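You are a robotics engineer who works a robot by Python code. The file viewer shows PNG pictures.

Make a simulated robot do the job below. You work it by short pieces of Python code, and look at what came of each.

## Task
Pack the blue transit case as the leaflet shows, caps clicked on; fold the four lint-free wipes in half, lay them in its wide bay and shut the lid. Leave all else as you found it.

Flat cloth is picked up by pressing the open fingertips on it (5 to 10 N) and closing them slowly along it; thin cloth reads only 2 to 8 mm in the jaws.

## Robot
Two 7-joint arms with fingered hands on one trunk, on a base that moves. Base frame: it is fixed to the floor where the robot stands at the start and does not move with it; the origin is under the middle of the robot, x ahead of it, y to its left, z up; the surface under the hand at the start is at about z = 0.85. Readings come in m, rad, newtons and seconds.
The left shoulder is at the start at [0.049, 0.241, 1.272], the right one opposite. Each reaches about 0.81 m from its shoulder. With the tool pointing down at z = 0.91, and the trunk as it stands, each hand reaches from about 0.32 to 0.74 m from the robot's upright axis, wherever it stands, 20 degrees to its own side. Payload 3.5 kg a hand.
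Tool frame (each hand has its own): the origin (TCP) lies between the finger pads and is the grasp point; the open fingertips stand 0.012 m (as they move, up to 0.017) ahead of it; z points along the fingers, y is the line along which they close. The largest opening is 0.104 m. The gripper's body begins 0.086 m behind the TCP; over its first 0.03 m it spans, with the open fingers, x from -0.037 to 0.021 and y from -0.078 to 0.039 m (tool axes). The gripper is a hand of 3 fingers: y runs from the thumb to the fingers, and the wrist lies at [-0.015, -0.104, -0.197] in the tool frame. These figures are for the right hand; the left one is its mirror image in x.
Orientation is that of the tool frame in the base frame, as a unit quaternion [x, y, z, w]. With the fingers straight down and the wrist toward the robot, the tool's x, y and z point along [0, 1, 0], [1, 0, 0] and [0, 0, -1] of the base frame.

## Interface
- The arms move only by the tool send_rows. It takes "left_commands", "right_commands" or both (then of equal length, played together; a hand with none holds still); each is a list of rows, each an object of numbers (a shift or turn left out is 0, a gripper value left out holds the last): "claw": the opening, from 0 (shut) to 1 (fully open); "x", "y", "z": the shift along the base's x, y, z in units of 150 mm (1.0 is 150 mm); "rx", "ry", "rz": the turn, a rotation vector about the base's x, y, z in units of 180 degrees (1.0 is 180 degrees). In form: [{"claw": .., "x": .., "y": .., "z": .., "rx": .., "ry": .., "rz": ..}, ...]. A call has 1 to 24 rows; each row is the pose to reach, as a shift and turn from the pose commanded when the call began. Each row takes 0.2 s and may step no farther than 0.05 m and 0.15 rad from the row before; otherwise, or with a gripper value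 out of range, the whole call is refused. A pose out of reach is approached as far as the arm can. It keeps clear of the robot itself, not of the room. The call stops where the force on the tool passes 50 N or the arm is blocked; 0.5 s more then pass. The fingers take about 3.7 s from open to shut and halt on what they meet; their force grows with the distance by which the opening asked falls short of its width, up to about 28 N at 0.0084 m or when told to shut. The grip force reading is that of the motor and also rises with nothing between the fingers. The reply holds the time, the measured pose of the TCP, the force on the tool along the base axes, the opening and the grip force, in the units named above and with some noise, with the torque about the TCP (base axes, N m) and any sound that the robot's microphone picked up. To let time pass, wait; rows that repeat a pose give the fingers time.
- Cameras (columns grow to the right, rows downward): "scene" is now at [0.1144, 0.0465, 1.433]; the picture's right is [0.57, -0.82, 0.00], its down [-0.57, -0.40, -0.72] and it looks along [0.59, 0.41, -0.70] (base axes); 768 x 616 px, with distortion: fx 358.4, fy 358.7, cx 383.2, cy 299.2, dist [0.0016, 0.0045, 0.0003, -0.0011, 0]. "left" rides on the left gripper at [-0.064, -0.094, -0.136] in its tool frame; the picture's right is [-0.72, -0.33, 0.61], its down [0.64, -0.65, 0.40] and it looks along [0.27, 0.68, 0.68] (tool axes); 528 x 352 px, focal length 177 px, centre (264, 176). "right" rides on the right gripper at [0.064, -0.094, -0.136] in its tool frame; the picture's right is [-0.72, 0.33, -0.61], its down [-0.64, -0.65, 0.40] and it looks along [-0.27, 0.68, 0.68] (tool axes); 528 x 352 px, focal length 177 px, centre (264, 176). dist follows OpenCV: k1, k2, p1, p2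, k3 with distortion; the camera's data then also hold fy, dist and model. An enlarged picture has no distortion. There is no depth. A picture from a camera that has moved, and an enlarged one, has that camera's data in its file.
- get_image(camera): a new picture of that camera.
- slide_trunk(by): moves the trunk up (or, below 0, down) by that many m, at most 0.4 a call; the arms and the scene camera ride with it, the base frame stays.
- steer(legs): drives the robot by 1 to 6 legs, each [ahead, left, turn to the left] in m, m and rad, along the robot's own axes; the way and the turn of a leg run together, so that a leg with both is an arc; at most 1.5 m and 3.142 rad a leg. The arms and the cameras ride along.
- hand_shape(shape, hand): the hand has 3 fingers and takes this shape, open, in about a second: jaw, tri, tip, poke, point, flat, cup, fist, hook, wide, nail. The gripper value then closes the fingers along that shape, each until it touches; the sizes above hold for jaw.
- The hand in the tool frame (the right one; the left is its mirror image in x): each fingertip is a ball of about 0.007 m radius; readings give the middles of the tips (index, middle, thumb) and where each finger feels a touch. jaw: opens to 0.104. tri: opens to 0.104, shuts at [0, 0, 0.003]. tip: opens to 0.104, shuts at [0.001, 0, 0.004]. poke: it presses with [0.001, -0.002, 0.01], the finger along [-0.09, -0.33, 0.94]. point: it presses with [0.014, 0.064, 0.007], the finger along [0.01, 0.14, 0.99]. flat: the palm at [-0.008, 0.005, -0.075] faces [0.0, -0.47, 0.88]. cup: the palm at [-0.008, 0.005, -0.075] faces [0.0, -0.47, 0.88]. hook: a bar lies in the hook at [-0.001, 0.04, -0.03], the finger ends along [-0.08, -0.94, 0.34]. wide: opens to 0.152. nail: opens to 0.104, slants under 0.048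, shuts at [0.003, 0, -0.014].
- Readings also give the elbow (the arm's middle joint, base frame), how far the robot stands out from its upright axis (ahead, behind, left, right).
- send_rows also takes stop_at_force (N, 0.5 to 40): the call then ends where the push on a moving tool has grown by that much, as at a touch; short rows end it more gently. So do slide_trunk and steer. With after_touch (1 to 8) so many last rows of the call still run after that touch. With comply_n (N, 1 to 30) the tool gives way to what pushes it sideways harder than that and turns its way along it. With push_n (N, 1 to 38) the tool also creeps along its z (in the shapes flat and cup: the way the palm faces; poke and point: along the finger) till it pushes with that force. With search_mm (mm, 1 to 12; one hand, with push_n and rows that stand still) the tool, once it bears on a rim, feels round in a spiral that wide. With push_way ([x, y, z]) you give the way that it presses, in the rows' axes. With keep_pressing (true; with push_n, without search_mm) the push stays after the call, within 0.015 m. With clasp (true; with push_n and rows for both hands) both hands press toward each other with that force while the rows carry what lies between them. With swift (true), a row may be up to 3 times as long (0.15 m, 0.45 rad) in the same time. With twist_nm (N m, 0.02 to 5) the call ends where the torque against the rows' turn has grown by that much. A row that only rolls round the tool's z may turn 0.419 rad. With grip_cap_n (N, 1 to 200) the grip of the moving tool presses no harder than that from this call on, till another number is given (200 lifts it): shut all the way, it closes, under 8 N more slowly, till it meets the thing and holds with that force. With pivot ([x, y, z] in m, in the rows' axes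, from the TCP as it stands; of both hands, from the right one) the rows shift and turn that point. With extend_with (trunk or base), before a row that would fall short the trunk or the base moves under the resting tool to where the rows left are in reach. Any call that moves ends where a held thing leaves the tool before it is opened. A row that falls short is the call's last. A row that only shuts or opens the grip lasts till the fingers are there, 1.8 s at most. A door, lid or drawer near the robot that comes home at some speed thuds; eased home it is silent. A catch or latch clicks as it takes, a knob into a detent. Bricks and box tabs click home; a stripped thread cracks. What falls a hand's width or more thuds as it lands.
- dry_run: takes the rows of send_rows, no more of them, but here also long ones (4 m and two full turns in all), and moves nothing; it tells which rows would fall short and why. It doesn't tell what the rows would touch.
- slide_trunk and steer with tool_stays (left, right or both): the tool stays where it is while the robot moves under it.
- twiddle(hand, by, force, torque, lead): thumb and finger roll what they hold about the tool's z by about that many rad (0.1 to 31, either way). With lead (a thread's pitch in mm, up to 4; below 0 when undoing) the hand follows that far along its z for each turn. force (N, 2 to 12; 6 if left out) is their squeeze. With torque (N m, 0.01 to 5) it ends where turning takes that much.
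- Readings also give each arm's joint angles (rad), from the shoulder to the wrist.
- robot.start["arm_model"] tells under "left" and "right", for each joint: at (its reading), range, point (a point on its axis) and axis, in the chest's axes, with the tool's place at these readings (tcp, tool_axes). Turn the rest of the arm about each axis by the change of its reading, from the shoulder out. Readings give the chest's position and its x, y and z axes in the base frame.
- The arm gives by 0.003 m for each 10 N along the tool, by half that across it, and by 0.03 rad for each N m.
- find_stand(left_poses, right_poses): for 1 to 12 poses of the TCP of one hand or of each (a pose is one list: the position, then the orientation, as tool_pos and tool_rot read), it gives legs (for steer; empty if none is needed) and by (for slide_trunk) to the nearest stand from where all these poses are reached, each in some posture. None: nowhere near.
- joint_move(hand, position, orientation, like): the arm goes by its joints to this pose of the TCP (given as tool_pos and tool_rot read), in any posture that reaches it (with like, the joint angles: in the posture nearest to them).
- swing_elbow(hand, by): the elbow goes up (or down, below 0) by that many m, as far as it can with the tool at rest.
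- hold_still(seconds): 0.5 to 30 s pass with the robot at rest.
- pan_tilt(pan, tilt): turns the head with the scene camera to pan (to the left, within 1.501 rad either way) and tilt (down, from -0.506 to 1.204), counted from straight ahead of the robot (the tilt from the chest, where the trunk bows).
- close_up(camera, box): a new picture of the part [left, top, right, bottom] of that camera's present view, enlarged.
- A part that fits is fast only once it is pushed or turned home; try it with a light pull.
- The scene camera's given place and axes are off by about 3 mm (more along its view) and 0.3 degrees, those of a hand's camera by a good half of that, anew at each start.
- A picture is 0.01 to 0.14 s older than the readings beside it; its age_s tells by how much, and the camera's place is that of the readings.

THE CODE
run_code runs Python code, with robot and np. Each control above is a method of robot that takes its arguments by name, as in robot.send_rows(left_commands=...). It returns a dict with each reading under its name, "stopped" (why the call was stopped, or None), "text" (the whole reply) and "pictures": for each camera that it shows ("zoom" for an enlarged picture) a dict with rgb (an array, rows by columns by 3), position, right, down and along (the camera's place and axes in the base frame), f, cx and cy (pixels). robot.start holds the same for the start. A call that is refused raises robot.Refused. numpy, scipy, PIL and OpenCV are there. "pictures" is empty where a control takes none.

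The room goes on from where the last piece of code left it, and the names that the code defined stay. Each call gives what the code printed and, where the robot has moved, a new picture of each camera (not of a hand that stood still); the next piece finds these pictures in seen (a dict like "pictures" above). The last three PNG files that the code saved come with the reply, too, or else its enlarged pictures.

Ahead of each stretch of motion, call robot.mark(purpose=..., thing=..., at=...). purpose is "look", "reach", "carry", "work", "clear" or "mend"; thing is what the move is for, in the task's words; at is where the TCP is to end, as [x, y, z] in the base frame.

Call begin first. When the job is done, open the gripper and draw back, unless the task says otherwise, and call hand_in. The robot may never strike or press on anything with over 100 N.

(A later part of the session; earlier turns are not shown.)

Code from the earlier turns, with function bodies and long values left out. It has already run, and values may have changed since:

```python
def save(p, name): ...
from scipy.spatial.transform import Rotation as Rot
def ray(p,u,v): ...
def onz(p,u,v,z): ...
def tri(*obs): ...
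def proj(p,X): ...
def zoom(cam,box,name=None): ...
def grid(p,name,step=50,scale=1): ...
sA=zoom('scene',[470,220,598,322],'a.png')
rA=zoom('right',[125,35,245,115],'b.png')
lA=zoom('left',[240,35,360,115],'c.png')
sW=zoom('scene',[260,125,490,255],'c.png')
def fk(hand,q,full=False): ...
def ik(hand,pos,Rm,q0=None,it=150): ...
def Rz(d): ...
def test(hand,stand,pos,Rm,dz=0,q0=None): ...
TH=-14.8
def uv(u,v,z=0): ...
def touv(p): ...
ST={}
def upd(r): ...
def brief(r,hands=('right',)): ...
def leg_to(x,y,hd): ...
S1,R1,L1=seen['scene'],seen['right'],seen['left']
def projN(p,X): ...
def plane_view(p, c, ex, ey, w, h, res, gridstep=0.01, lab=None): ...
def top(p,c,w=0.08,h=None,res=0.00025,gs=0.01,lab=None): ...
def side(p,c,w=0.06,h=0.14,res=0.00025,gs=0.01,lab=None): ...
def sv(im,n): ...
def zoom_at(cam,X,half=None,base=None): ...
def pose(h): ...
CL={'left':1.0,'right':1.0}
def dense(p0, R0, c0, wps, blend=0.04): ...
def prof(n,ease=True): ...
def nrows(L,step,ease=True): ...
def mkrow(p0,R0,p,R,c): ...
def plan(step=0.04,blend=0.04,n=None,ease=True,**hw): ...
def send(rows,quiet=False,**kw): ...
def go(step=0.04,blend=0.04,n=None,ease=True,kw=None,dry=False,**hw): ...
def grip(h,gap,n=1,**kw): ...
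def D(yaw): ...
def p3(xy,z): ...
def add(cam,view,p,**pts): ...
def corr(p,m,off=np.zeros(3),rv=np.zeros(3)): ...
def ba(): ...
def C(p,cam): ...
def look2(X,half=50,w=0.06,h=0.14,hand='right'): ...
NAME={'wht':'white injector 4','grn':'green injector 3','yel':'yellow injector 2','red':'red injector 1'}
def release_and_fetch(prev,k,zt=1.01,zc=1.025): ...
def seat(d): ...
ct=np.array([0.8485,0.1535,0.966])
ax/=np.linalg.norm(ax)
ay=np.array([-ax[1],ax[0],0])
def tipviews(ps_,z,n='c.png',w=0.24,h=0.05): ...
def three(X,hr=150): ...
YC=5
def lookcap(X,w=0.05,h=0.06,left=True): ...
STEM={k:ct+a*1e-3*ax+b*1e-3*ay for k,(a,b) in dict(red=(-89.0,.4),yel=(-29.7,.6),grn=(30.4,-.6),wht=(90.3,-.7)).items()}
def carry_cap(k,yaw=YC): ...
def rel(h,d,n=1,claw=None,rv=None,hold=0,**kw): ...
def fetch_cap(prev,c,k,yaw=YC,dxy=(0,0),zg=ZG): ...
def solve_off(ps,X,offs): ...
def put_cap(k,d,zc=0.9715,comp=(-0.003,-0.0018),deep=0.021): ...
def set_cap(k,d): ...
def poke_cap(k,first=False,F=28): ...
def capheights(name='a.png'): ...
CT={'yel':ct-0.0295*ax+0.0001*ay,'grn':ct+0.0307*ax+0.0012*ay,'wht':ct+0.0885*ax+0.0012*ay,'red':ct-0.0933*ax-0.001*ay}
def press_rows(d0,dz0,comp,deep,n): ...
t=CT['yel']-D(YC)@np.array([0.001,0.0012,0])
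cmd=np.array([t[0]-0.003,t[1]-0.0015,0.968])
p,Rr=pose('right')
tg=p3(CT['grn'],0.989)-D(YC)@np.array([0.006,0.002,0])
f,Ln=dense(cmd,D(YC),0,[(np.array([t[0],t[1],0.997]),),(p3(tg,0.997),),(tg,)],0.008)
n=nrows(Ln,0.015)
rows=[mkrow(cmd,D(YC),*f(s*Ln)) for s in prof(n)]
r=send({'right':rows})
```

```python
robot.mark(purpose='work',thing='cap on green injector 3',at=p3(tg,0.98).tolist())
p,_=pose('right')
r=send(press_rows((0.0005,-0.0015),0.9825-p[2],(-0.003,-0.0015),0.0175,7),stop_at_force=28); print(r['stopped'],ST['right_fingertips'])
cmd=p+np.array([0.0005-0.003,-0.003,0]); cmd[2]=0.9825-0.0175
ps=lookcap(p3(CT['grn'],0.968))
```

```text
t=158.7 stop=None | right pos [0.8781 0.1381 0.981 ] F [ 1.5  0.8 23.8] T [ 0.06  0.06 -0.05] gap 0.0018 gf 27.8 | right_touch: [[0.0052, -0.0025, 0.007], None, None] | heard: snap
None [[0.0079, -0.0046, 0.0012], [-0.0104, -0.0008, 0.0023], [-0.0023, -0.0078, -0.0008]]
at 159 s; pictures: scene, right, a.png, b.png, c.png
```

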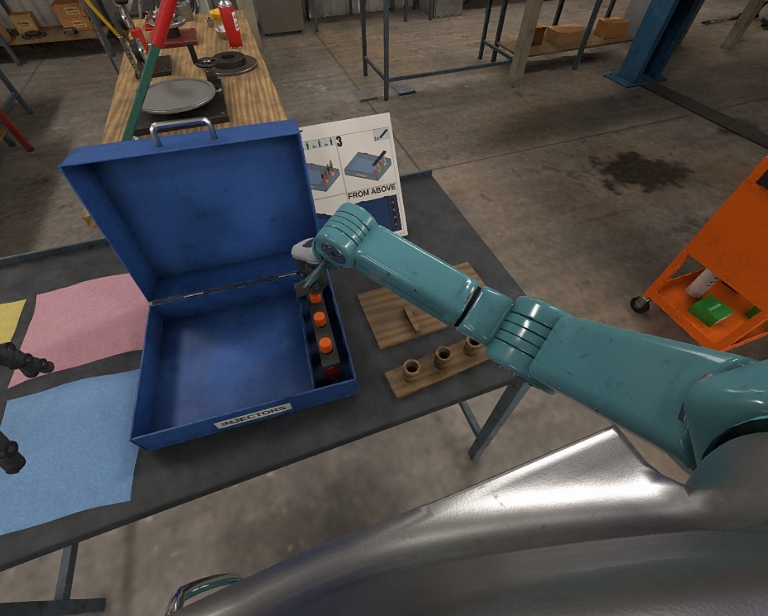

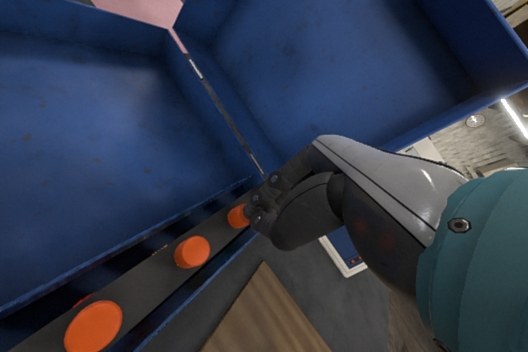

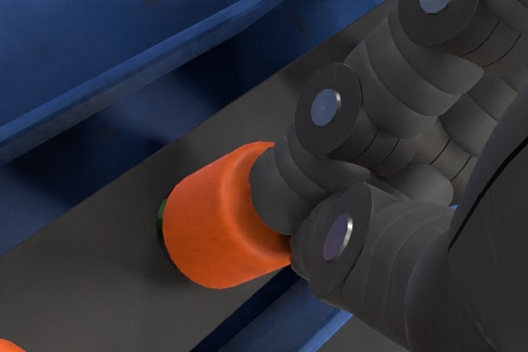

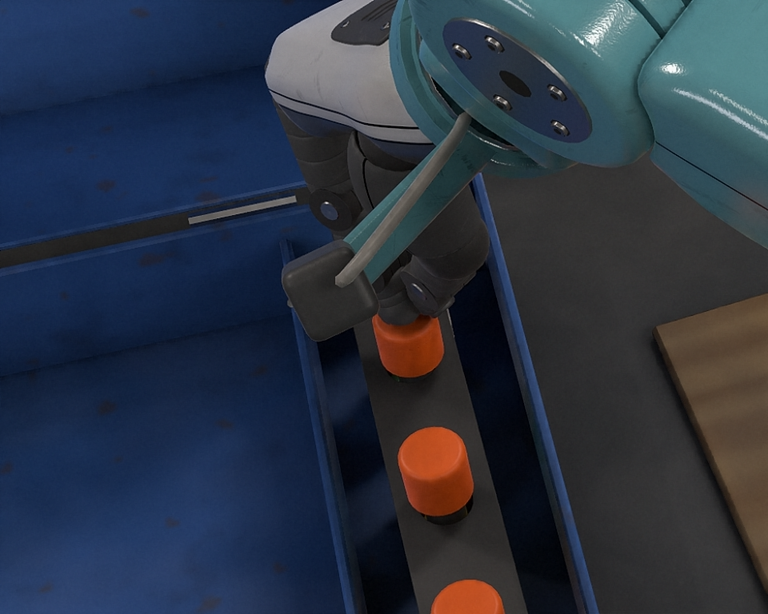

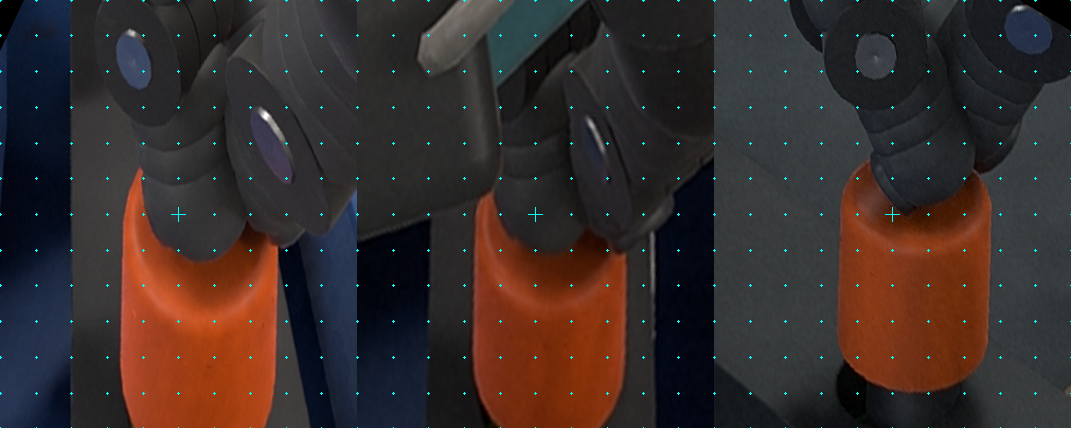

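```python
tg=p3(CT['grn'],1.0)+D(YC)@np.array([0.0018,-0.0003,0])
robot.mark(purpose='work',thing='cap on green injector 3 (light pull)',at=p3(tg,0.968).tolist())
f,Ln=dense(cmd,D(YC),0,[(np.array([p[0],p[1],0.99]),),(tg,)],0.006)
rows=[mkrow(cmd,D(YC),*f(s*Ln)) for s in prof(nrows(Ln,0.015))]
r=send({'right':rows})
r=upd(robot.hand_shape(shape='jaw',hand='right')); CL['right']=1.0
r=grip('right',0.05); print(ST['right_fingertips'])
zl=zoom('left',[395,0,528,90]); pr=robot.get_image(camera='right')['pictures']['right']
zr=zoom_at('right',p3(STEM['yel'],.97),half=150,base=pr); zs=zoom_at('scene',p3(STEM['yel'],.96))
tipviews([(zr,'right'),(zs,'scene'),(zl,'left')],0.9725,'c.png')
```

```text
t=159.8 stop=None | right pos [0.8778 0.1467 1.0003] F [0.1 0.3 0.3] T [-0.05  0.03 -0.03] gap 0.0032 gf 16.7
t=162.4 stop=None | right pos [0.8777 0.1467 1.0001] F [0.  0.1 0.3] T [-0.02  0.01  0.  ] gap 0.0493 gf 0.1
[[0.0065, 0.0323, 0.0039], [-0.0109, 0.0319, 0.0037], [-0.0004, -0.0325, 0.0031]]
at 162 s; pictures: scene, right, c.png
```

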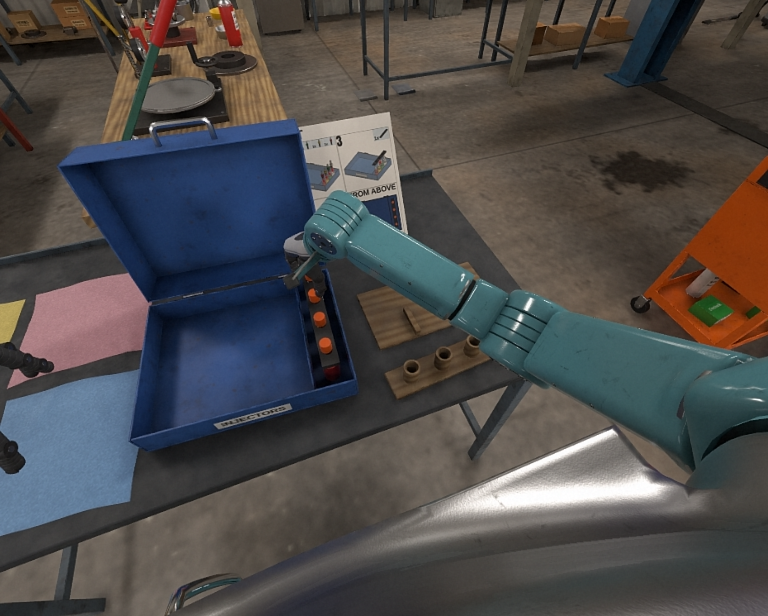

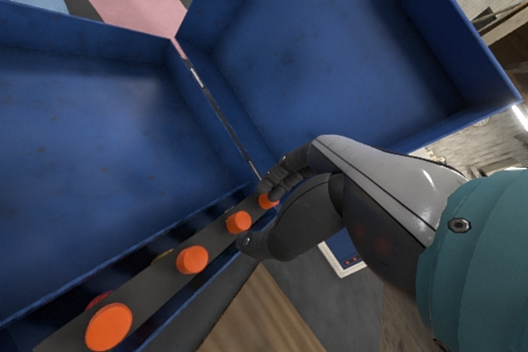

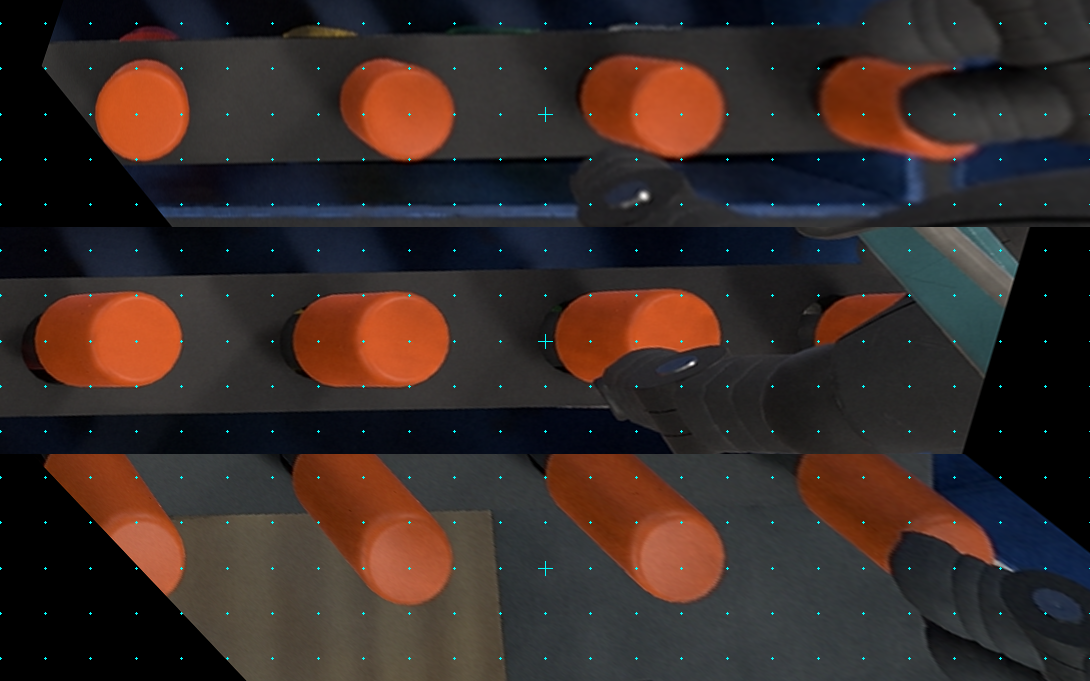

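```python
CT={'grn':ct+0.029*ax+0.001*ay,'yel':ct-0.0305*ax+0.0005*ay,'red':ct-0.0895*ax+0.0006*ay}
outs=[]
def collar_view(k):
    z=zoom_at('left',p3(STEM[k],0.935),half=50)
    return side(C(z,'left'),p3(STEM[k],.935),0.036,0.09,res=0.0002,gs=0.005,lab=k)
for i,k in enumerate(('grn','yel','red')):
    t=p3(CT[k],0.968)+D(YC)@np.array([0.0018,-0.0003,0]); p,_=pose('right')
    robot.mark(purpose='work',thing='cap on '+NAME[k]+' (light pull)',at=t.tolist())
    w=[(t,D(YC),0.032)] if i==0 else [(p3(p,0.998),D(YC),0.032),(p3(t,0.998),),(t,)]
    go(right=w,step=0.02,blend=0.012,n=4)
    grip('right',0.005,grip_cap_n=12)
    outs.append(collar_view(k))
    r=rel('right',[0,0,0.006],n=2)
    outs.append(collar_view(k))
    rel('right',[0,0,-0.006],n=2)
    grip('right',0.032)
sv(np.hstack(outs),'a.png')
```

```text
t=163.7 stop=None | right pos [0.8757 0.147  0.9681] F [-0.5  0.4  0.4] T [-0.07 -0.07 -0.04] gap 0.0328 gf 0.0
t=164.9 stop=None | right pos [0.8757 0.1472 0.9674] F [-0.5  0.5  0.3] T [-0.06 -0.05 -0.02] gap 0.0166 gf 8.6 | right_touch: [[0.0032, 0.0111, 0.0027], [-0.0078, 0.0101, 0.0043], [-0.0015, -0.0089, 0.0026]]
t=165.8 stop=None | right pos [0.8754 0.1471 0.9732] F [-0.7  0.3 -2.5] T [-0.04 -0.1  -0.03] gap 0.0166 gf 12.4 | right_touch: [[0.0031, 0.0118, 0.0035], [-0.0085, 0.01, 0.0033], [-0.0018, -0.0083, 0.0016]]
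t=166.6 stop=None | right pos [0.8758 0.1467 0.968 ] F [-0.1  0.6 -1.5] T [-0.09  0.02 -0.04] gap 0.0148 gf 11.8 | right_touch: [[0.0034, 0.0111, 0.0045], [-0.0075, 0.0112, 0.0041], [-0.0013, -0.0094, 0.0022]]
t=168.0 stop=None | right pos [0.8758 0.1476 0.9681] F [-0.6  0.6  0.6] T [-0.1  -0.05 -0.05] gap 0.0306 gf 0.0
t=170.1 stop=None | right pos [0.8192 0.1652 0.9674] F [-0.2  0.6  0.1] T [-0.08 -0.02 -0.03] gap 0.0310 gf 0.2
t=171.4 stop=None | right pos [0.8191 0.1648 0.9671] F [0.1 0.2 0.1] T [-0.05  0.03 -0.01] gap 0.0158 gf 12.3 | right_touch: [[0.0041, 0.0094, 0.0034], [-0.0078, 0.0106, 0.0029], [-0.0003, -0.0087, 0.0021]]
t=172.1 stop=None | right pos [0.8191 0.165  0.9726] F [-0.3  0.1 -2.9] T [-0.01 -0.09 -0.03] gap 0.0158 gf 11.9 | right_touch: [[0.0035, 0.0099, 0.0034], [-0.0081, 0.0102, 0.0035], [0.0001, -0.009, 0.0022]]
t=172.8 stop=None | right pos [0.8195 0.1645 0.9673] F [ 0.   0.3 -2.2] T [-0.03  0.   -0.01] gap 0.0158 gf 12.1 | right_touch: [[0.0039, 0.0096, 0.0029], [-0.0083, 0.0101, 0.0036], [0.0, -0.0098, 0.002]]
t=174.2 stop=None | right pos [0.8195 0.1647 0.9681] F [ 0.1  0.4 -0.3] T [-0.04 -0.02 -0.03] gap 0.0317 gf 0.1
t=176.3 stop=None | right pos [0.7632 0.1843 0.968 ] F [-0.1  0.1  0.5] T [-0.02  0.02  0.  ] gap 0.0317 gf 0.1
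t=177.5 stop=None | right pos [0.7632 0.1845 0.9679] F [ 0.2 -0.1  0.4] T [ 0.01 -0.02  0.02] gap 0.0115 gf 8.4 | right_touch: [[0.0043, 0.0076, 0.0061], [-0.0076, 0.0092, 0.0038], [-0.0003, -0.01, 0.0019]]
t=178.4 stop=None | right pos [0.7629 0.1842 0.9734] F [-0.2  0.3 -2. ] T [-0.04 -0.08 -0.02] gap 0.0137 gf 12.1 | right_touch: [[0.0042, 0.0079, 0.004], [-0.0086, 0.0088, 0.003], [-0.0006, -0.0099, 0.0019]]
t=179.2 stop=None | right pos [0.7633 0.1841 0.9678] F [ 0.   0.2 -1.6] T [-0.03  0.01 -0.01] gap 0.0148 gf 11.8 | right_touch: [[0.004, 0.0076, 0.0039], [-0.0078, 0.0092, 0.0029], [-0.0006, -0.0107, 0.002]]
t=180.7 stop=None | right pos [0.7633 0.1842 0.9678] F [-0.3  0.4  0.6] T [-0.07 -0.01 -0.03] gap 0.0324 gf 0.0
at 181 s; pictures: scene, right, a.png
```

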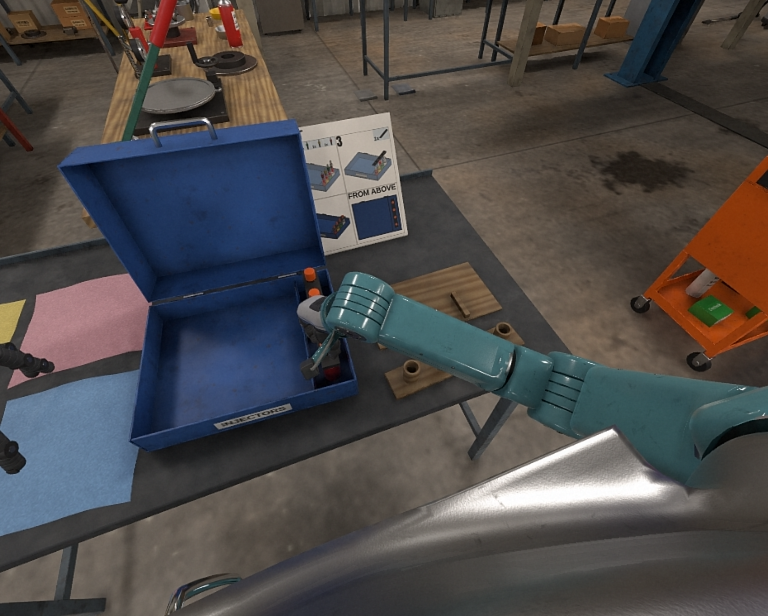

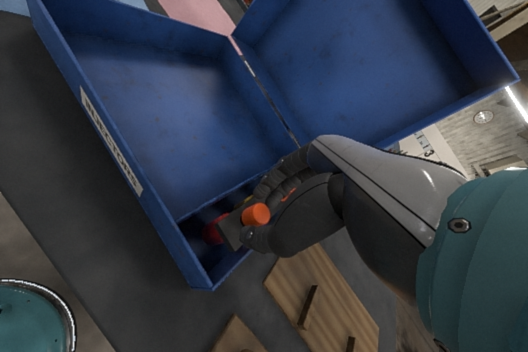

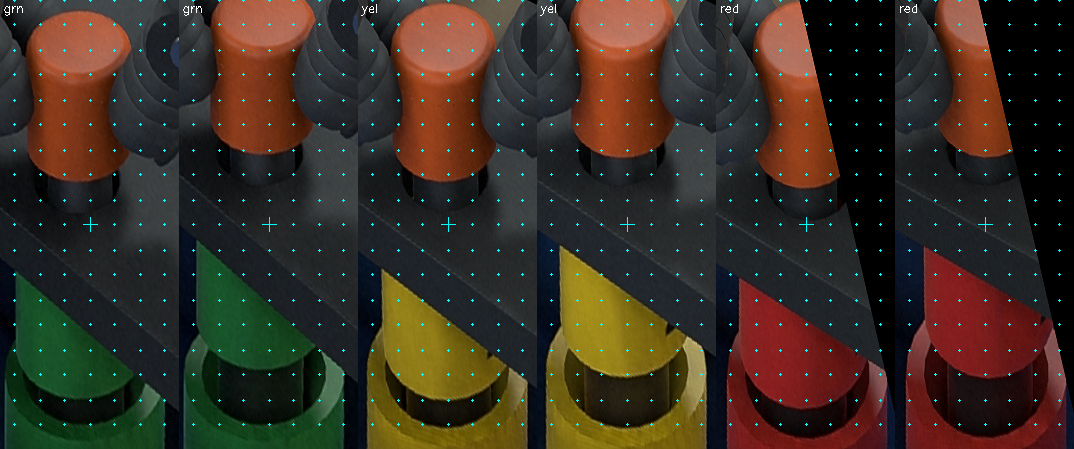

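```python
p,_=pose('right')
tR=np.array([0.745,0.27,1.08])
robot.mark(purpose='clear',thing='cap on red injector 1',at=tR.tolist())
r=go(right=[(p3(p,1.03),D(YC),0.034),(tR,D(TH+8),0.04)],step=0.035)
r=upd(robot.pan_tilt(pan=0.6,tilt=0.95))
S3=robot.get_image(camera='scene')['pictures']['scene']; L3=robot.get_image(camera='left')['pictures']['left']; R3=robot.get_image(camera='right')['pictures']['right']
def topuv(p,u,v,z,w,h,res,gs=0.05,hd=TH):
    return plane_view(p,uv(u,v,z),Rz(hd)@np.array([0,-1,0]),Rz(hd)@np.array([1,0,0]),w,h,res,gs)
sv(topuv(C(S3,'scene'),0.85,0.8,0.851,1.1,0.7,0.001),'a.png')
sv(topuv(C(sW,'scene'),0.85,0.8,0.851,1.1,0.7,0.001),'b.png')
```

```text
t=182.5 stop=None | right pos [0.7448 0.2705 1.0807] F [-0.6  0.1 -0.3] T [-0.02 -0.12 -0.01] gap 0.0400 gf 0.0
at 184 s; pictures: scene, right, a.png, b.png
```

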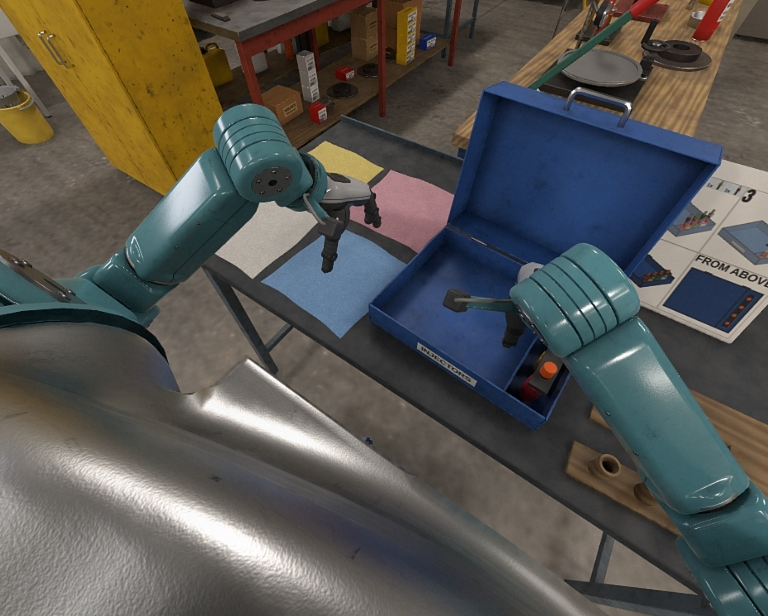

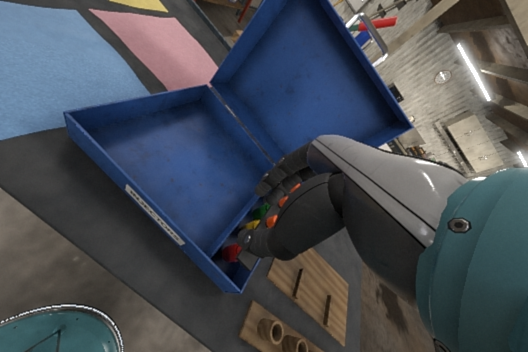

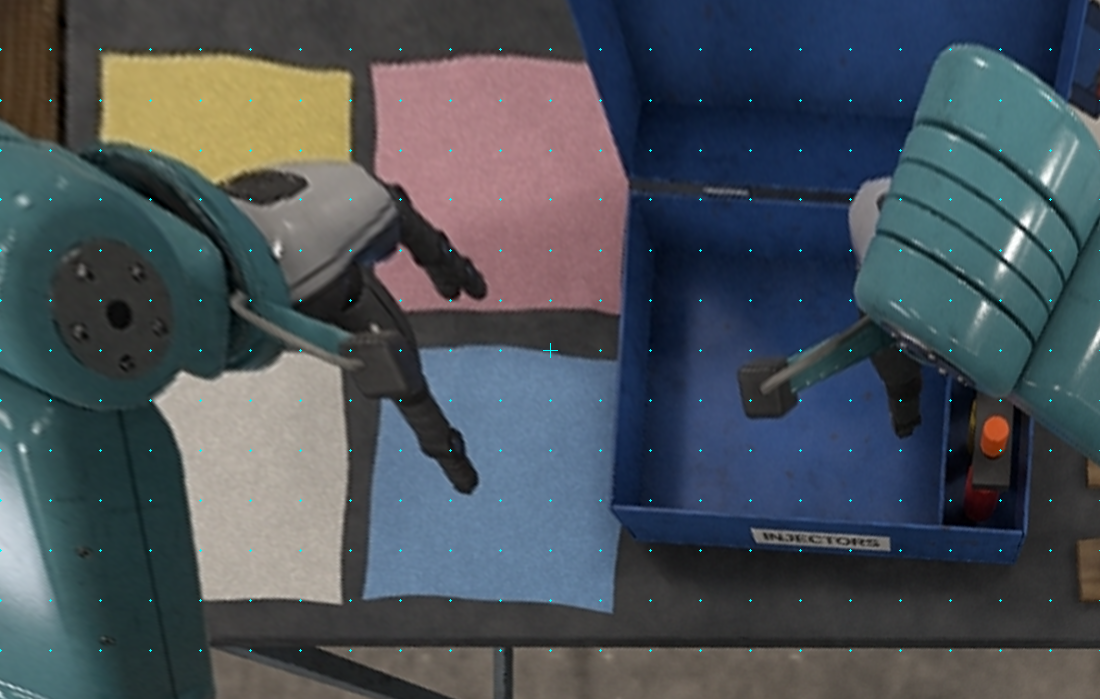

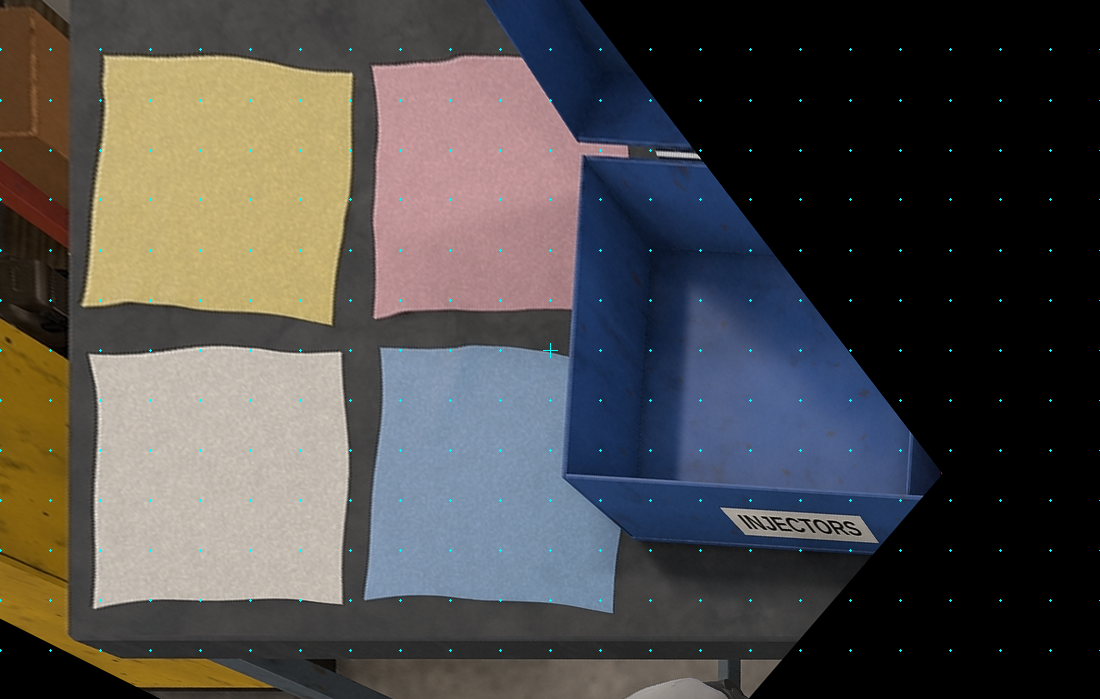

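```python
cS3,cR3,cL3,cS1=C(S3,'scene'),C(R3,'right'),C(L3,'left'),C(S1,'scene')
print('leg foot',touv(onz(cS3,274,371,0.0)),'leg top',touv(onz(cS3,212,275,0.8)), 'right leg', touv(onz(cS1,474,457,0)))
for z in (0.1,0.2,0.3):
    print(z,'R3',[touv(onz(cR3,*x,z))[:2]-[0.25,0.41] for x in ((0,322),(75,305),(120,335))],'S1',[touv(onz(cS1,*x,z))[:2]-[0.25,0.41] for x in ((168,612),(195,580),(240,576))],'L',[touv(onz(cL3,*x,z))[:2]-[0.25,0.41] for x in ((478,310),(495,270),(527,256))])
za=zoom('scene',[440,70,740,300],'a.png'); zb_=zoom('right',[150,0,450,200],'b.png'); zc_=zoom('left',[170,0,470,200],'c.png')
```

```text
leg foot [0.6141 1.2542 0.    ] leg top [0.5665 1.146  0.8   ] right leg [ 0.6001 -0.0822  0.    ]
0.1 R3 [array([0.0856, 0.2205]), array([0.2047, 0.0987]), array([ 0.2084, -0.1126])] S1 [array([0.2602, 0.5984]), array([0.3103, 0.5223]), array([0.2723, 0.3912])] L [array([0.1521, 0.165 ]), array([0.2282, 0.0193]), array([ 0.2264, -0.0873])]
0.2 R3 [array([0.1048, 0.209 ]), array([0.2132, 0.0981]), array([ 0.2165, -0.0942])] S1 [array([0.2484, 0.5541]), array([0.2949, 0.4834]), array([0.2597, 0.3616])] L [array([0.164 , 0.1718]), array([0.2334, 0.0388]), array([ 0.2317, -0.0585])]
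0.3 R3 [array([0.1239, 0.1976]), array([0.2217, 0.0976]), array([ 0.2247, -0.0758])] S1 [array([0.2366, 0.5097]), array([0.2795, 0.4445]), array([0.247, 0.332])] L [array([0.1758, 0.1785]), array([0.2385, 0.0583]), array([ 0.237 , -0.0296])]
at 184 s; pictures: a.png, b.png, c.png
```

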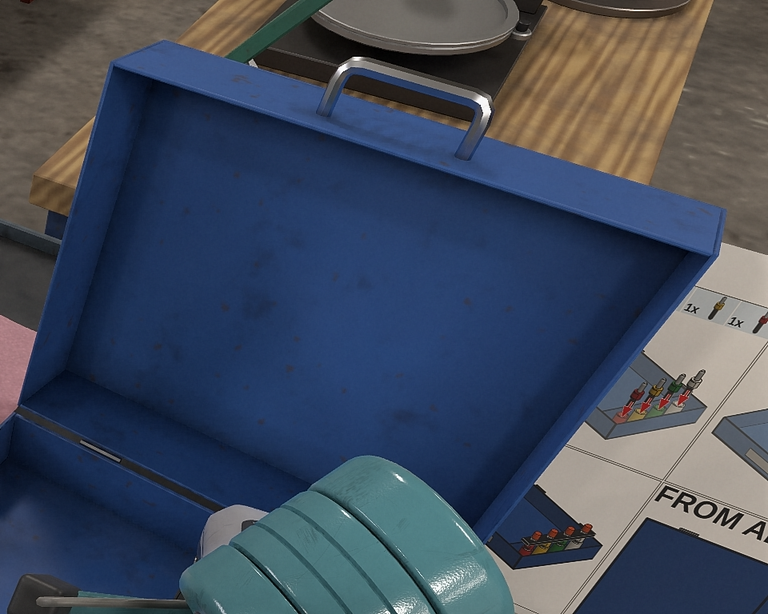

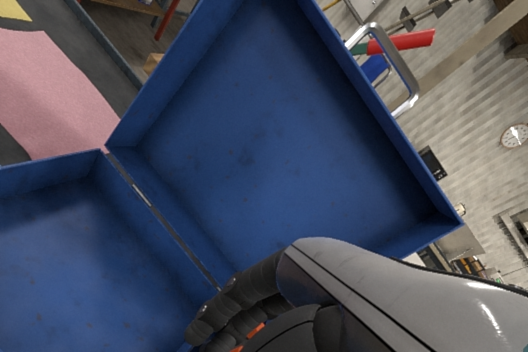

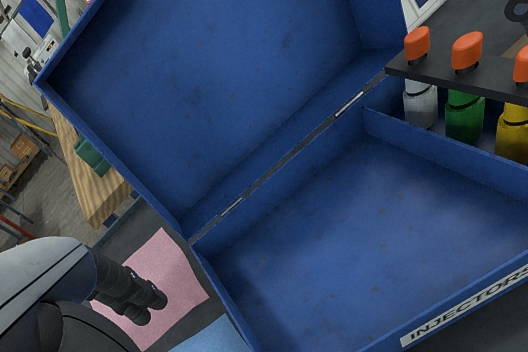

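```python
cza,czb,czc=C(za,'scene'),C(zb_,'right'),C(zc_,'left')
CH=np.degrees(np.arctan2(ax[1],ax[0])); print(CH)
def ab(a,b,z=0): return Rz(CH)@np.array([a,b,z])
def toab(p): return Rz(-CH)@np.array(p,float)
def T(n,*o):
    X,e=tri(*o); print(n,X,'ab',toab(X),'uv',touv(X),e); return X
T('lid TL',(cza,113,63),(czc,35,83))
T('lid TR',(cza,717,255),(czb,463,226))
T('lid BL',(cza,19,404),(czb,106,145),(czc,187,237))
T('base BL',(cza,15,414),(czb,103,149),(czc,192,245))
T('base FL',(cS3,370,305),(cR3,65,112),(cL3,333,226))
T('base FR',(C(sA,'scene'),156,452),(C(rA,'right'),45,195),(C(lA,'left'),242,232))
T('base BR',(C(sA,'scene'),622,164),(C(rA,'right'),506,189),(C(lA,'left'),178,29))
T('div back',(C(sA,'scene'),448,110),(C(rA,'right'),428,110),(czc,365,108))
T('handle L',(cza,353,65),(czb,374,27)); T('handle R',(cza,484,101),(czb,414,92))
T('handle Lf',(cza,324,114),(czb,348,46)); T('handle Rf',(cza,463,158),(czb,393,115))
print(toab(ct))
def test2(hand,stand,pos,Rm,dz):
    q,e,mg,el=test(hand,stand,pos,Rm,dz-0.0); return e,mg,touv(el).round(2)
for su,sv_,dz in [(0.30,0.70,0.08),(0.33,0.70,0.08),(0.33,0.70,0.0),(0.36,0.70,0.08),(0.36,0.70,0.04)]:
    s=uv(su,sv_); st=(s[0],s[1],TH); print(su,sv_,dz)
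    for nm,u,v,z in [('blue',.72,.853,.862),('blueUp',.72,.853,1.06),('pink',1.008,.851,.862),('pinkUp',1.0,.851,1.04),('bayF',.68,.55,1.06),('bayF',.68,.55,.98),('bayB',.92,.54,1.06),('bayM',.8,.545,.865)]:
        print('  ',nm,test2('right',st,uv(u,v-.095,z),D(TH+8),dz),test2('left',st,uv(u,v+.095,z),D(TH-8),dz))
```

```text
-18.372794246887384
lid TL [1.1477 0.4112 1.1978] ab [0.9596 0.752  1.1978] uv [1.0046 0.6907 1.1978] [0.0007, 0.0007]
lid TR [1.0277 0.0523 1.1988] ab [0.9589 0.3736 1.1988] uv [0.9803 0.3131 1.1988] [0.001, 0.001]
lid BL [1.0867 0.4242 0.9283] ab [0.8976 0.7451 0.9283] uv [0.9423 0.6877 0.9283] [0.0021, 0.0022, 0.0024]
base BL [1.0887 0.4267 0.9136] ab [0.8987 0.7481 0.9136] uv [0.9436 0.6906 0.9136] [0.0018, 0.003, 0.0018]
base FL [0.8144 0.5154 0.917 ] ab [0.6104 0.7458 0.917 ] uv [0.6557 0.7063 0.917 ] [0.0009, 0.0018, 0.0012]
base FR [0.7014 0.1642 0.9109] ab [0.6139 0.3769 0.9109] uv [0.6362 0.3379 0.9109] [0.0003, 0.0004, 0.0001]
base BR [0.9715 0.0723 0.9113] ab [0.8992 0.3748 0.9113] uv [0.9208 0.3181 0.9113] [0.0008, 0.0007, 0.0015]
div back [0.9911 0.1452 0.8991] ab [0.8948 0.4502 0.8991] uv [0.9211 0.3936 0.8991] [0.0004, 0.0011, 0.0013]
handle L [1.1292 0.2607 1.2266] ab [0.9895 0.6034 1.2266] uv [1.0251 0.5405 1.2266] [0.0003, 0.0003]
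handle R [1.1097 0.1835 1.2253] ab [0.9953 0.5239 1.2253] uv [1.026  0.4609 1.2253] [0.0001, 0.0001]
handle Lf [1.1149 0.2684 1.2014] ab [0.9734 0.6061 1.2014] uv [1.0093 0.5442 1.2014] [0.0003, 0.0003]
handle Rf [1.0892 0.1845 1.2005] ab [0.9756 0.5184 1.2005] uv [1.006  0.4566 1.2005] [0.0009, 0.0009]
[0.7569 0.4131 0.966 ]
0.3 0.7 0.08
   blue (np.float64(0.0), np.float64(0.45), array([0.51, 0.47, 1.1 ])) (np.float64(0.0), np.float64(0.69), array([0.36, 1.07, 1.08]))
   blueUp (np.float64(0.0), np.float64(0.43), array([0.64, 0.45, 1.27])) (np.float64(0.0), np.float64(0.21), array([0.44, 1.18, 1.19]))
   pink (np.float64(0.119), np.float64(0.07), array([0.59, 0.58, 1.21])) (np.float64(0.059), np.float64(0.08), array([0.61, 0.94, 1.2 ]))
   pinkUp (np.float64(0.0464), np.float64(0.01), array([0.61, 0.6 , 1.29])) (np.float64(0.0), np.float64(0.65), array([0.62, 1.  , 1.23]))
   bayF (np.float64(0.0), np.float64(0.06), array([0.42, 0.2 , 1.21])) (np.float64(0.0), np.float64(0.17), array([0.6 , 0.94, 1.19]))
   bayF (np.float64(0.0), np.float64(0.22), array([0.38, 0.23, 1.16])) (np.float64(0.0), np.float64(0.34), array([0.48, 0.92, 1.08]))
   bayB (np.float64(0.0), np.float64(0.76), array([0.56, 0.32, 1.2 ])) (np.float64(0.0), np.float64(0.27), array([0.63, 0.87, 1.27]))
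   bayM (np.float64(0.0), np.float64(0.97), array([0.45, 0.3 , 1.11])) (np.float64(0.0), np.float64(0.35), array([0.55, 0.9 , 1.13]))
0.33 0.7 0.08
   blue (np.float64(0.0), np.float64(0.46), array([0.52, 0.47, 1.08])) (np.float64(0.0), np.float64(0.6), array([0.36, 1.07, 1.08]))
   blueUp (np.float64(0.0), np.float64(0.4), array([0.67, 0.46, 1.28])) (np.float64(0.0), np.float64(0.1), array([0.45, 1.19, 1.2 ]))
   pink (np.float64(0.0904), np.float64(0.06), array([0.61, 0.59, 1.21])) (np.float64(0.0273), np.float64(0.04), array([0.64, 0.94, 1.2 ]))
   pinkUp (np.float64(0.0156), np.float64(0.0), array([0.64, 0.6 , 1.29])) (np.float64(0.0), np.float64(0.74), array([0.63, 1.03, 1.2 ]))
   bayF (np.float64(0.0277), np.float64(0.0), array([0.43, 0.19, 1.22])) (np.float64(0.0), np.float64(0.1), array([0.48, 0.86, 1.08]))
   bayF (np.float64(0.0), np.float64(0.13), array([0.39, 0.22, 1.17])) (np.float64(0.0), np.float64(0.33), array([0.47, 0.9 , 1.06]))
   bayB (np.float64(0.0), np.float64(0.73), array([0.57, 0.29, 1.19])) (np.float64(0.0), np.float64(0.35), array([0.66, 0.9 , 1.26]))
   bayM (np.float64(0.0), np.float64(0.85), array([0.46, 0.29, 1.11])) (np.float64(0.0), np.float64(0.39), array([0.57, 0.91, 1.12]))
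0.33 0.7 0.0
   blue (np.float64(0.0), np.float64(0.46), array([0.54, 0.46, 1.01])) (np.float64(0.0), np.float64(0.35), array([0.37, 1.1 , 1.02]))
   blueUp (np.float64(0.0), np.float64(0.48), array([0.68, 0.46, 1.33])) (np.float64(0.0), np.float64(0.03), array([0.48, 1.22, 1.2 ]))
   pink (np.float64(0.0545), np.float64(0.02), array([0.63, 0.6 , 1.17])) (np.float64(0.0), np.float64(0.57), array([0.63, 0.99, 1.12]))
   pinkUp (np.float64(0.0032), np.float64(0.02), array([0.65, 0.6 , 1.25])) (np.float64(0.0), np.float64(0.71), array([0.64, 1.04, 1.16]))
   bayF (np.float64(0.0774), np.float64(0.0), array([0.46, 0.17, 1.21])) (np.float64(0.0), np.float64(0.39), array([0.67, 0.92, 1.35]))
   bayF (np.float64(0.0277), np.float64(0.0), array([0.43, 0.19, 1.14])) (np.float64(0.0), np.float64(0.1), array([0.48, 0.86, 1.  ]))
   bayB (np.float64(0.0), np.float64(0.65), array([0.59, 0.27, 1.17])) (np.float64(0.0), np.float64(0.38), array([0.68, 0.9 , 1.23]))
   bayM (np.float64(0.0), np.float64(0.61), array([0.46, 0.27, 1.05])) (np.float64(0.0), np.float64(0.44), array([0.59, 0.93, 1.05]))
0.36 0.7 0.08
   blue (np.float64(0.0), np.float64(0.47), array([0.52, 0.47, 1.07])) (np.float64(0.0), np.float64(0.51), array([0.36, 1.08, 1.09]))
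   blueUp (np.float64(0.0), np.float64(0.35), array([0.7 , 0.46, 1.29])) (np.float64(0.0034), np.float64(0.0), array([0.46, 1.2 , 1.2 ]))
   pink (np.float64(0.0628), np.float64(0.06), array([0.64, 0.59, 1.21])) (np.float64(0.0), np.float64(0.39), array([0.65, 0.98, 1.18]))
   pinkUp (np.float64(0.0), np.float64(0.21), array([0.69, 0.55, 1.27])) (np.float64(0.0), np.float64(0.79), array([0.63, 1.05, 1.18]))
   bayF (np.float64(0.1007), np.float64(0.0), array([0.43, 0.18, 1.23])) (np.float64(0.0), np.float64(0.12), array([0.46, 0.84, 1.07]))
   bayF (np.float64(0.0), np.float64(0.04), array([0.4 , 0.21, 1.18])) (np.float64(0.0), np.float64(0.32), array([0.45, 0.89, 1.06]))
   bayB (np.float64(0.0), np.float64(0.71), array([0.59, 0.28, 1.19])) (np.float64(0.0), np.float64(0.4), array([0.69, 0.91, 1.25]))
   bayM (np.float64(0.0), np.float64(0.74), array([0.46, 0.28, 1.12])) (np.float64(0.0), np.float64(0.42), array([0.58, 0.92, 1.1 ]))
0.36 0.7 0.04
   blue (np.float64(0.0), np.float64(0.47), array([0.52, 0.47, 1.03])) (np.float64(0.0), np.float64(0.38), array([0.36, 1.09, 1.05]))
   blueUp (np.float64(0.0), np.float64(0.44), array([0.71, 0.48, 1.34])) (np.float64(0.0364), np.float64(0.0), array([0.48, 1.22, 1.21]))
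   pink (np.float64(0.0425), np.float64(0.03), array([0.65, 0.59, 1.19])) (np.float64(0.0), np.float64(0.65), array([0.63, 1.  , 1.12]))
   pinkUp (np.float64(0.0), np.float64(0.25), array([0.7 , 0.53, 1.25])) (np.float64(0.0), np.float64(0.72), array([0.64, 1.06, 1.16]))
   bayF (np.float64(0.1427), np.float64(0.0), array([0.45, 0.17, 1.23])) (np.float64(0.0), np.float64(0.0), array([0.47, 0.82, 1.04]))
   bayF (np.float64(0.0405), np.float64(0.0), array([0.42, 0.2 , 1.16])) (np.float64(0.0), np.float64(0.23), array([0.45, 0.87, 1.02]))
   bayB (np.float64(0.0), np.float64(0.67), array([0.6 , 0.26, 1.18])) (np.float64(0.0), np.float64(0.42), array([0.7 , 0.92, 1.24]))
   bayM (np.float64(0.0), np.float64(0.61), array([0.47, 0.27, 1.08])) (np.float64(0.0), np.float64(0.44), array([0.58, 0.93, 1.07]))
at 184 s; pictures: none, as the robot has not moved
```

```python
WC={'blue':[(0.852,0.969),(0.839,0.721),(0.588,0.737),(0.600,0.985)],
'white':[(0.846,1.261),(0.848,1.009),(0.596,1.007),(0.592,1.256)],
'yellow':[(1.144,1.247),(1.127,0.997),(0.875,1.017),(0.894,1.269)],
'pink':[(1.134,0.978),(1.135,0.727),(0.884,0.725),(0.882,0.976)]}
def wipe_frame(k):
    c=np.array([uv(*x) for x in WC[k]]); m=c.mean(0); l=(c[0]+c[3])/2-(c[1]+c[2])/2
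    return m,np.degrees(np.arctan2(l[1],l[0]))-90
def Q(R): return Rot.from_matrix(R).as_quat().tolist()
HW=0.097; TOE=6
def both(m,hd,z,R=np.eye(3),hw=HW):
    e=Rz(hd)@np.array([0,1,0]); Rt=Rz(hd)@R@Rz(-hd)
    return (p3(m+hw*e,z),Rt@D(hd-TOE)),(p3(m-hw*e,z),Rt@D(hd+TOE))
for k in WC:
    m,hd=wipe_frame(k); l,r_=both(m,hd,0.86)
    x=robot.find_stand(left_poses=[l[0].tolist()+Q(l[1])],right_poses=[r_[0].tolist()+Q(r_[1])])
    print(k,m,round(hd,1),x['text'].replace('\n',' '))
def test(hand,stand,pos,Rm,dz=0,q0=None):
    pit=np.radians(4.56-dz/0.08*2.3); c0=np.array([0.0286-dz/0.08*0.0176,0,1.2739+dz])
    Rb=Rz(stand[2]); c=Rb@c0+np.array([stand[0],stand[1],0]); Rc=Rb@Rot.from_rotvec([0,pit,0]).as_matrix()
    q,e,mg,pts=ik(hand,Rc.T@(np.array(pos)-c),Rc.T@Rm,q0)
    return q,round(float(e),4),round(float(mg),2),Rc@pts[3]+c
for k,sv_ in (('pink',0.84),('yellow',1.10)):
  for su in (0.31,0.33,0.35):
    for dz in (0.0,-0.05,-0.1):
        s=uv(su,sv_); st=(s[0],s[1],TH); m,hd=wipe_frame(k); l,r_=both(m,hd,0.858)
        a=test('right',st,*r_,dz); b=test('left',st,*l,dz)
        print(k,su,dz,a[1:3],round(a[0][3],2),b[1:3],round(b[0][3],2))
```

```text
blue [0.9138 0.6408 0.    ] -17.7 legs: [[0.075, 0.225, 0.0]] by: -0.1
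white [0.9861 0.9116 0.    ] -14.1 legs: [[0.15, 0.45, 0.0]] by: -0.1
yellow [1.2658 0.8369 0.    ] -18.9 legs: [[0.225, 0.6, 0.0]] by: -0.1
pink [1.1928 0.5656 0.    ] -14.5 legs: [[0.225, 0.375, 0.0]] by: -0.1
pink 0.31 0.0 (0.0245, 0.14) 0.18 (0.0192, 0.11) 0.14
pink 0.31 -0.05 (0.0, 0.37) 0.47 (0.0, 0.43) 0.59
pink 0.31 -0.1 (0.0, 0.49) 0.83 (0.0, 0.53) 0.89
pink 0.33 0.0 (0.0033, 0.16) 0.2 (0.0, 0.36) 0.39
pink 0.33 -0.05 (0.0, 0.48) 0.78 (0.0, 0.51) 0.84
pink 0.33 -0.1 (0.0, 0.55) 1.01 (0.0, 0.58) 1.06
pink 0.35 0.0 (0.0, 0.44) 0.66 (0.0, 0.48) 0.74
pink 0.35 -0.05 (0.0, 0.54) 0.97 (0.0, 0.56) 1.02
pink 0.35 -0.1 (0.0, 0.6) 1.16 (0.0, 0.62) 1.21
yellow 0.31 0.0 (0.0244, 0.13) 0.16 (0.0272, 0.09) 0.12
yellow 0.31 -0.05 (0.0, 0.33) 0.48 (0.0, 0.43) 0.47
yellow 0.31 -0.1 (0.0, 0.46) 0.83 (0.0, 0.54) 0.83
yellow 0.33 0.0 (0.0033, 0.16) 0.2 (0.0033, 0.16) 0.2
yellow 0.33 -0.05 (0.0, 0.44) 0.77 (0.0, 0.53) 0.78
yellow 0.33 -0.1 (0.0, 0.52) 1.01 (0.0, 0.6) 1.01
yellow 0.35 0.0 (0.0, 0.4) 0.65 (0.0, 0.49) 0.66
yellow 0.35 -0.05 (0.0, 0.5) 0.96 (0.0, 0.58) 0.97
yellow 0.35 -0.1 (0.0, 0.56) 1.16 (0.0, 0.64) 1.17
at 184 s; pictures: scene
```

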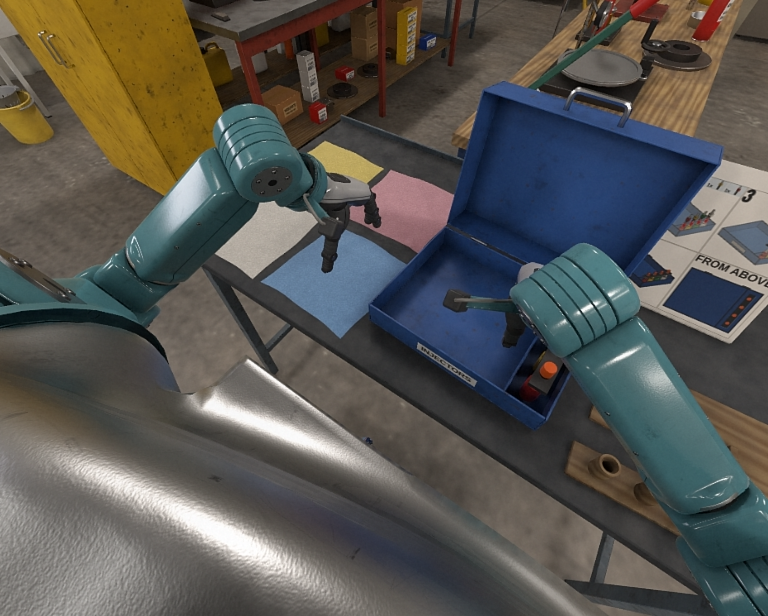

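```python
m,hd=wipe_frame('blue'); l,r_=both(m,hd,0.875)
robot.mark(purpose='reach',thing='blue wipe',at=p3(r_[0],0.862).tolist())
s=uv(0.26,0.70)
r=upd(robot.steer(legs=[leg_to(s[0],s[1],np.radians(TH))])); brief(r,('left','right')); print(r['robot x, y, heading'],s)
S4=robot.get_image(camera='scene')['pictures']['scene']; L4=robot.get_image(camera='left')['pictures']['left']; R4=robot.get_image(camera='right')['pictures']['right']
sv(np.hstack([plane_view(C(p,c),p3(m,0.851),Rz(hd)@[0,-1,0],Rz(hd)@[1,0,0],0.34,0.34,0.001,0.025) for p,c in ((S4,'scene'),(R4,'right'),(L4,'left'))]),'a.png')
go(left=[(l[0],l[1],0.055)],right=[(r_[0],r_[1],0.055)],dry=True)
```

```text
t=186.4 stop=None | left pos [0.8782 0.8036 1.1058] F [0.2 0.1 0.1] T [0.01 0.04 0.01] gap 0.1037 gf 0.1 | right pos [0.8279 0.5432 1.0803] F [-1.   0.1 -0.2] T [-0.02 -0.16 -0.01] gap 0.0400 gf 0.0
[0.4245, 0.6066, -0.262] [0.4302 0.6104 0.    ]
8 rows: every row is in reach
left fingertips at the last pose, as now bent (base frame): [[0.994, 0.704, 0.872], [1.001, 0.719, 0.871], [0.889, 0.756, 0.873]]
right fingertips at the last pose, as now bent (base frame): [[0.912, 0.548, 0.871], [0.908, 0.532, 0.871], [0.857, 0.553, 0.872]]
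at 186 s; pictures: scene, right, left, a.png
```

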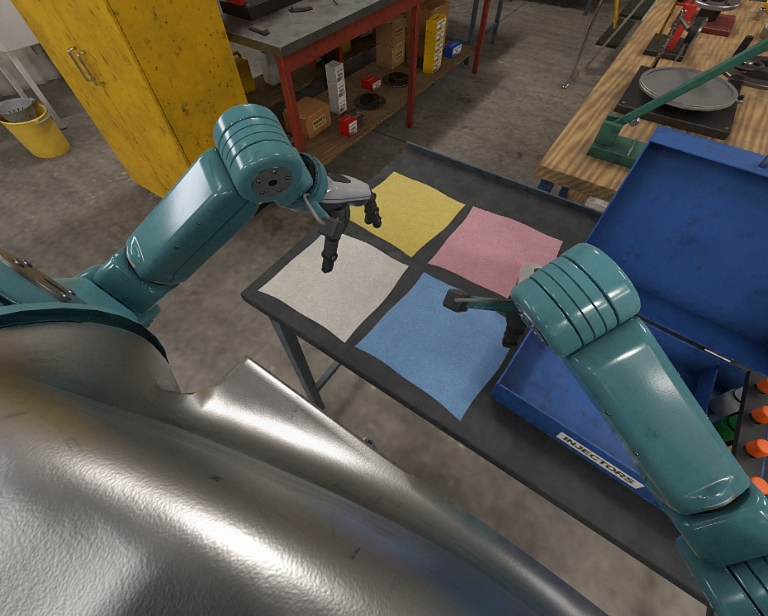

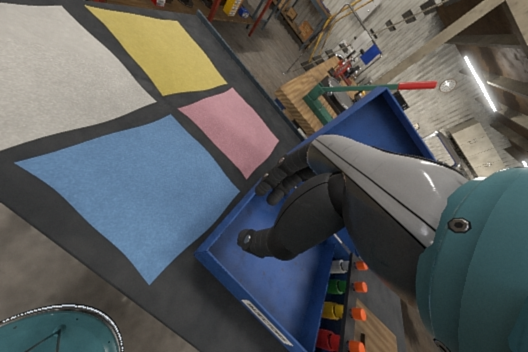

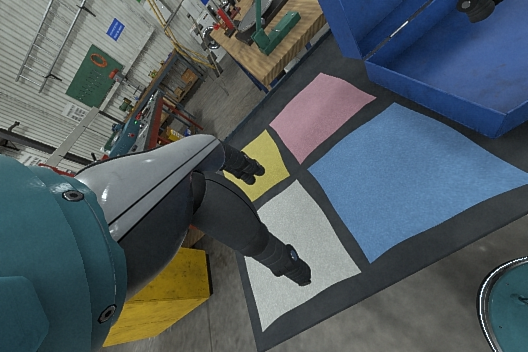

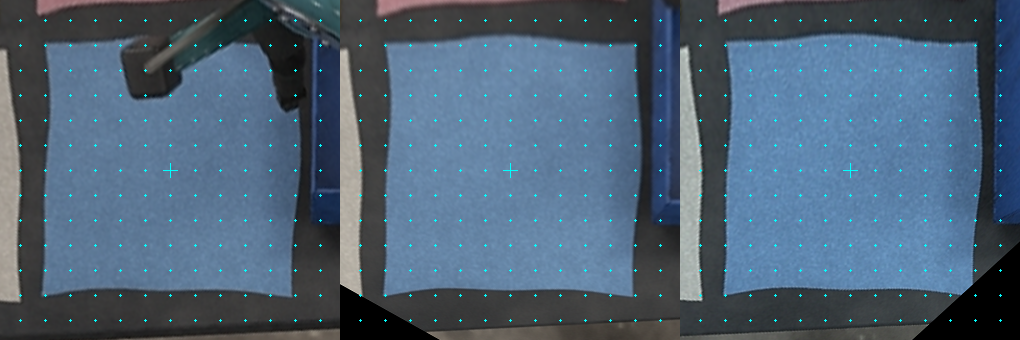

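```python
def pinch(gap0=0.055,nclose=12,push=6):
    rows=[dict(claw=gap0/0.104)]*3+[dict(claw=float(gap0*(1-(i+1)/nclose)/0.104)) for i in range(nclose)]+[dict(claw=0.0)]*2
    r=send({'left':rows,'right':rows},push_n=push,grip_cap_n=200)
    print(ST['left_fingertips'],ST['right_fingertips']); return r
m=m+Rz(hd)@np.array([0.002,0.001,0])
l,r_=both(m,hd,0.8655); lu,ru=both(m,hd,0.96)
r=go(left=[(lu[0],lu[1],0.055),(l[0],l[1],0.055)],right=[(ru[0]+np.array([0,0,0.03]),ru[1],0.055),(r_[0],r_[1],0.055)],step=0.026)
print(ST['left_fingertips'],ST['right_fingertips'])
robot.mark(purpose='work',thing='blue wipe',at=p3(r_[0],0.862).tolist())
r=pinch()
def handzooms():
    a=zoom('left',[190,130,370,250]); b=zoom('right',[158,130,338,250])
    sv(np.hstack([a['rgb'],b['rgb']]).astype(np.uint8),'a.png')
handzooms()
```

```text
t=189.3 stop=None | left pos [0.9453 0.7329 0.8653] F [0.2 0.5 0.4] T [-0.03  0.05 -0.01] gap 0.0544 gf 0.0 | right pos [0.8864 0.5484 0.8659] F [-0.8  0.2  0.3] T [-0.03 -0.11  0.  ] gap 0.0533 gf 0.1
[[-0.0059, 0.0342, 0.0042], [0.0111, 0.0339, 0.0046], [0.0005, -0.0354, 0.003]] [[0.0069, 0.0345, 0.0037], [-0.0104, 0.0354, 0.0041], [-0.0012, -0.0351, 0.003]]
t=191.2 stop=stopped in row 6 (left hand): the held thing left the tool; the commanded pose is now the measured one | left pos [0.9461 0.7326 0.8623] F [-0.6  0.2  1.6] T [0.   0.   0.02] gap 0.0414 gf 0.1 | right pos [0.8883 0.5494 0.8612] F [-0.1  0.7  0.6] T [-0.08 -0.02 -0.03] gap 0.0295 gf 8.3
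[[-0.0056, 0.0279, 0.0037], [0.0113, 0.0272, 0.0035], [-0.0003, -0.0286, 0.0014]] [[0.0064, 0.017, 0.0019], [-0.0114, 0.022, 0.0036], [0.0004, -0.0147, 0.0011]]
at 191 s; pictures: scene, right, left, a.png
```

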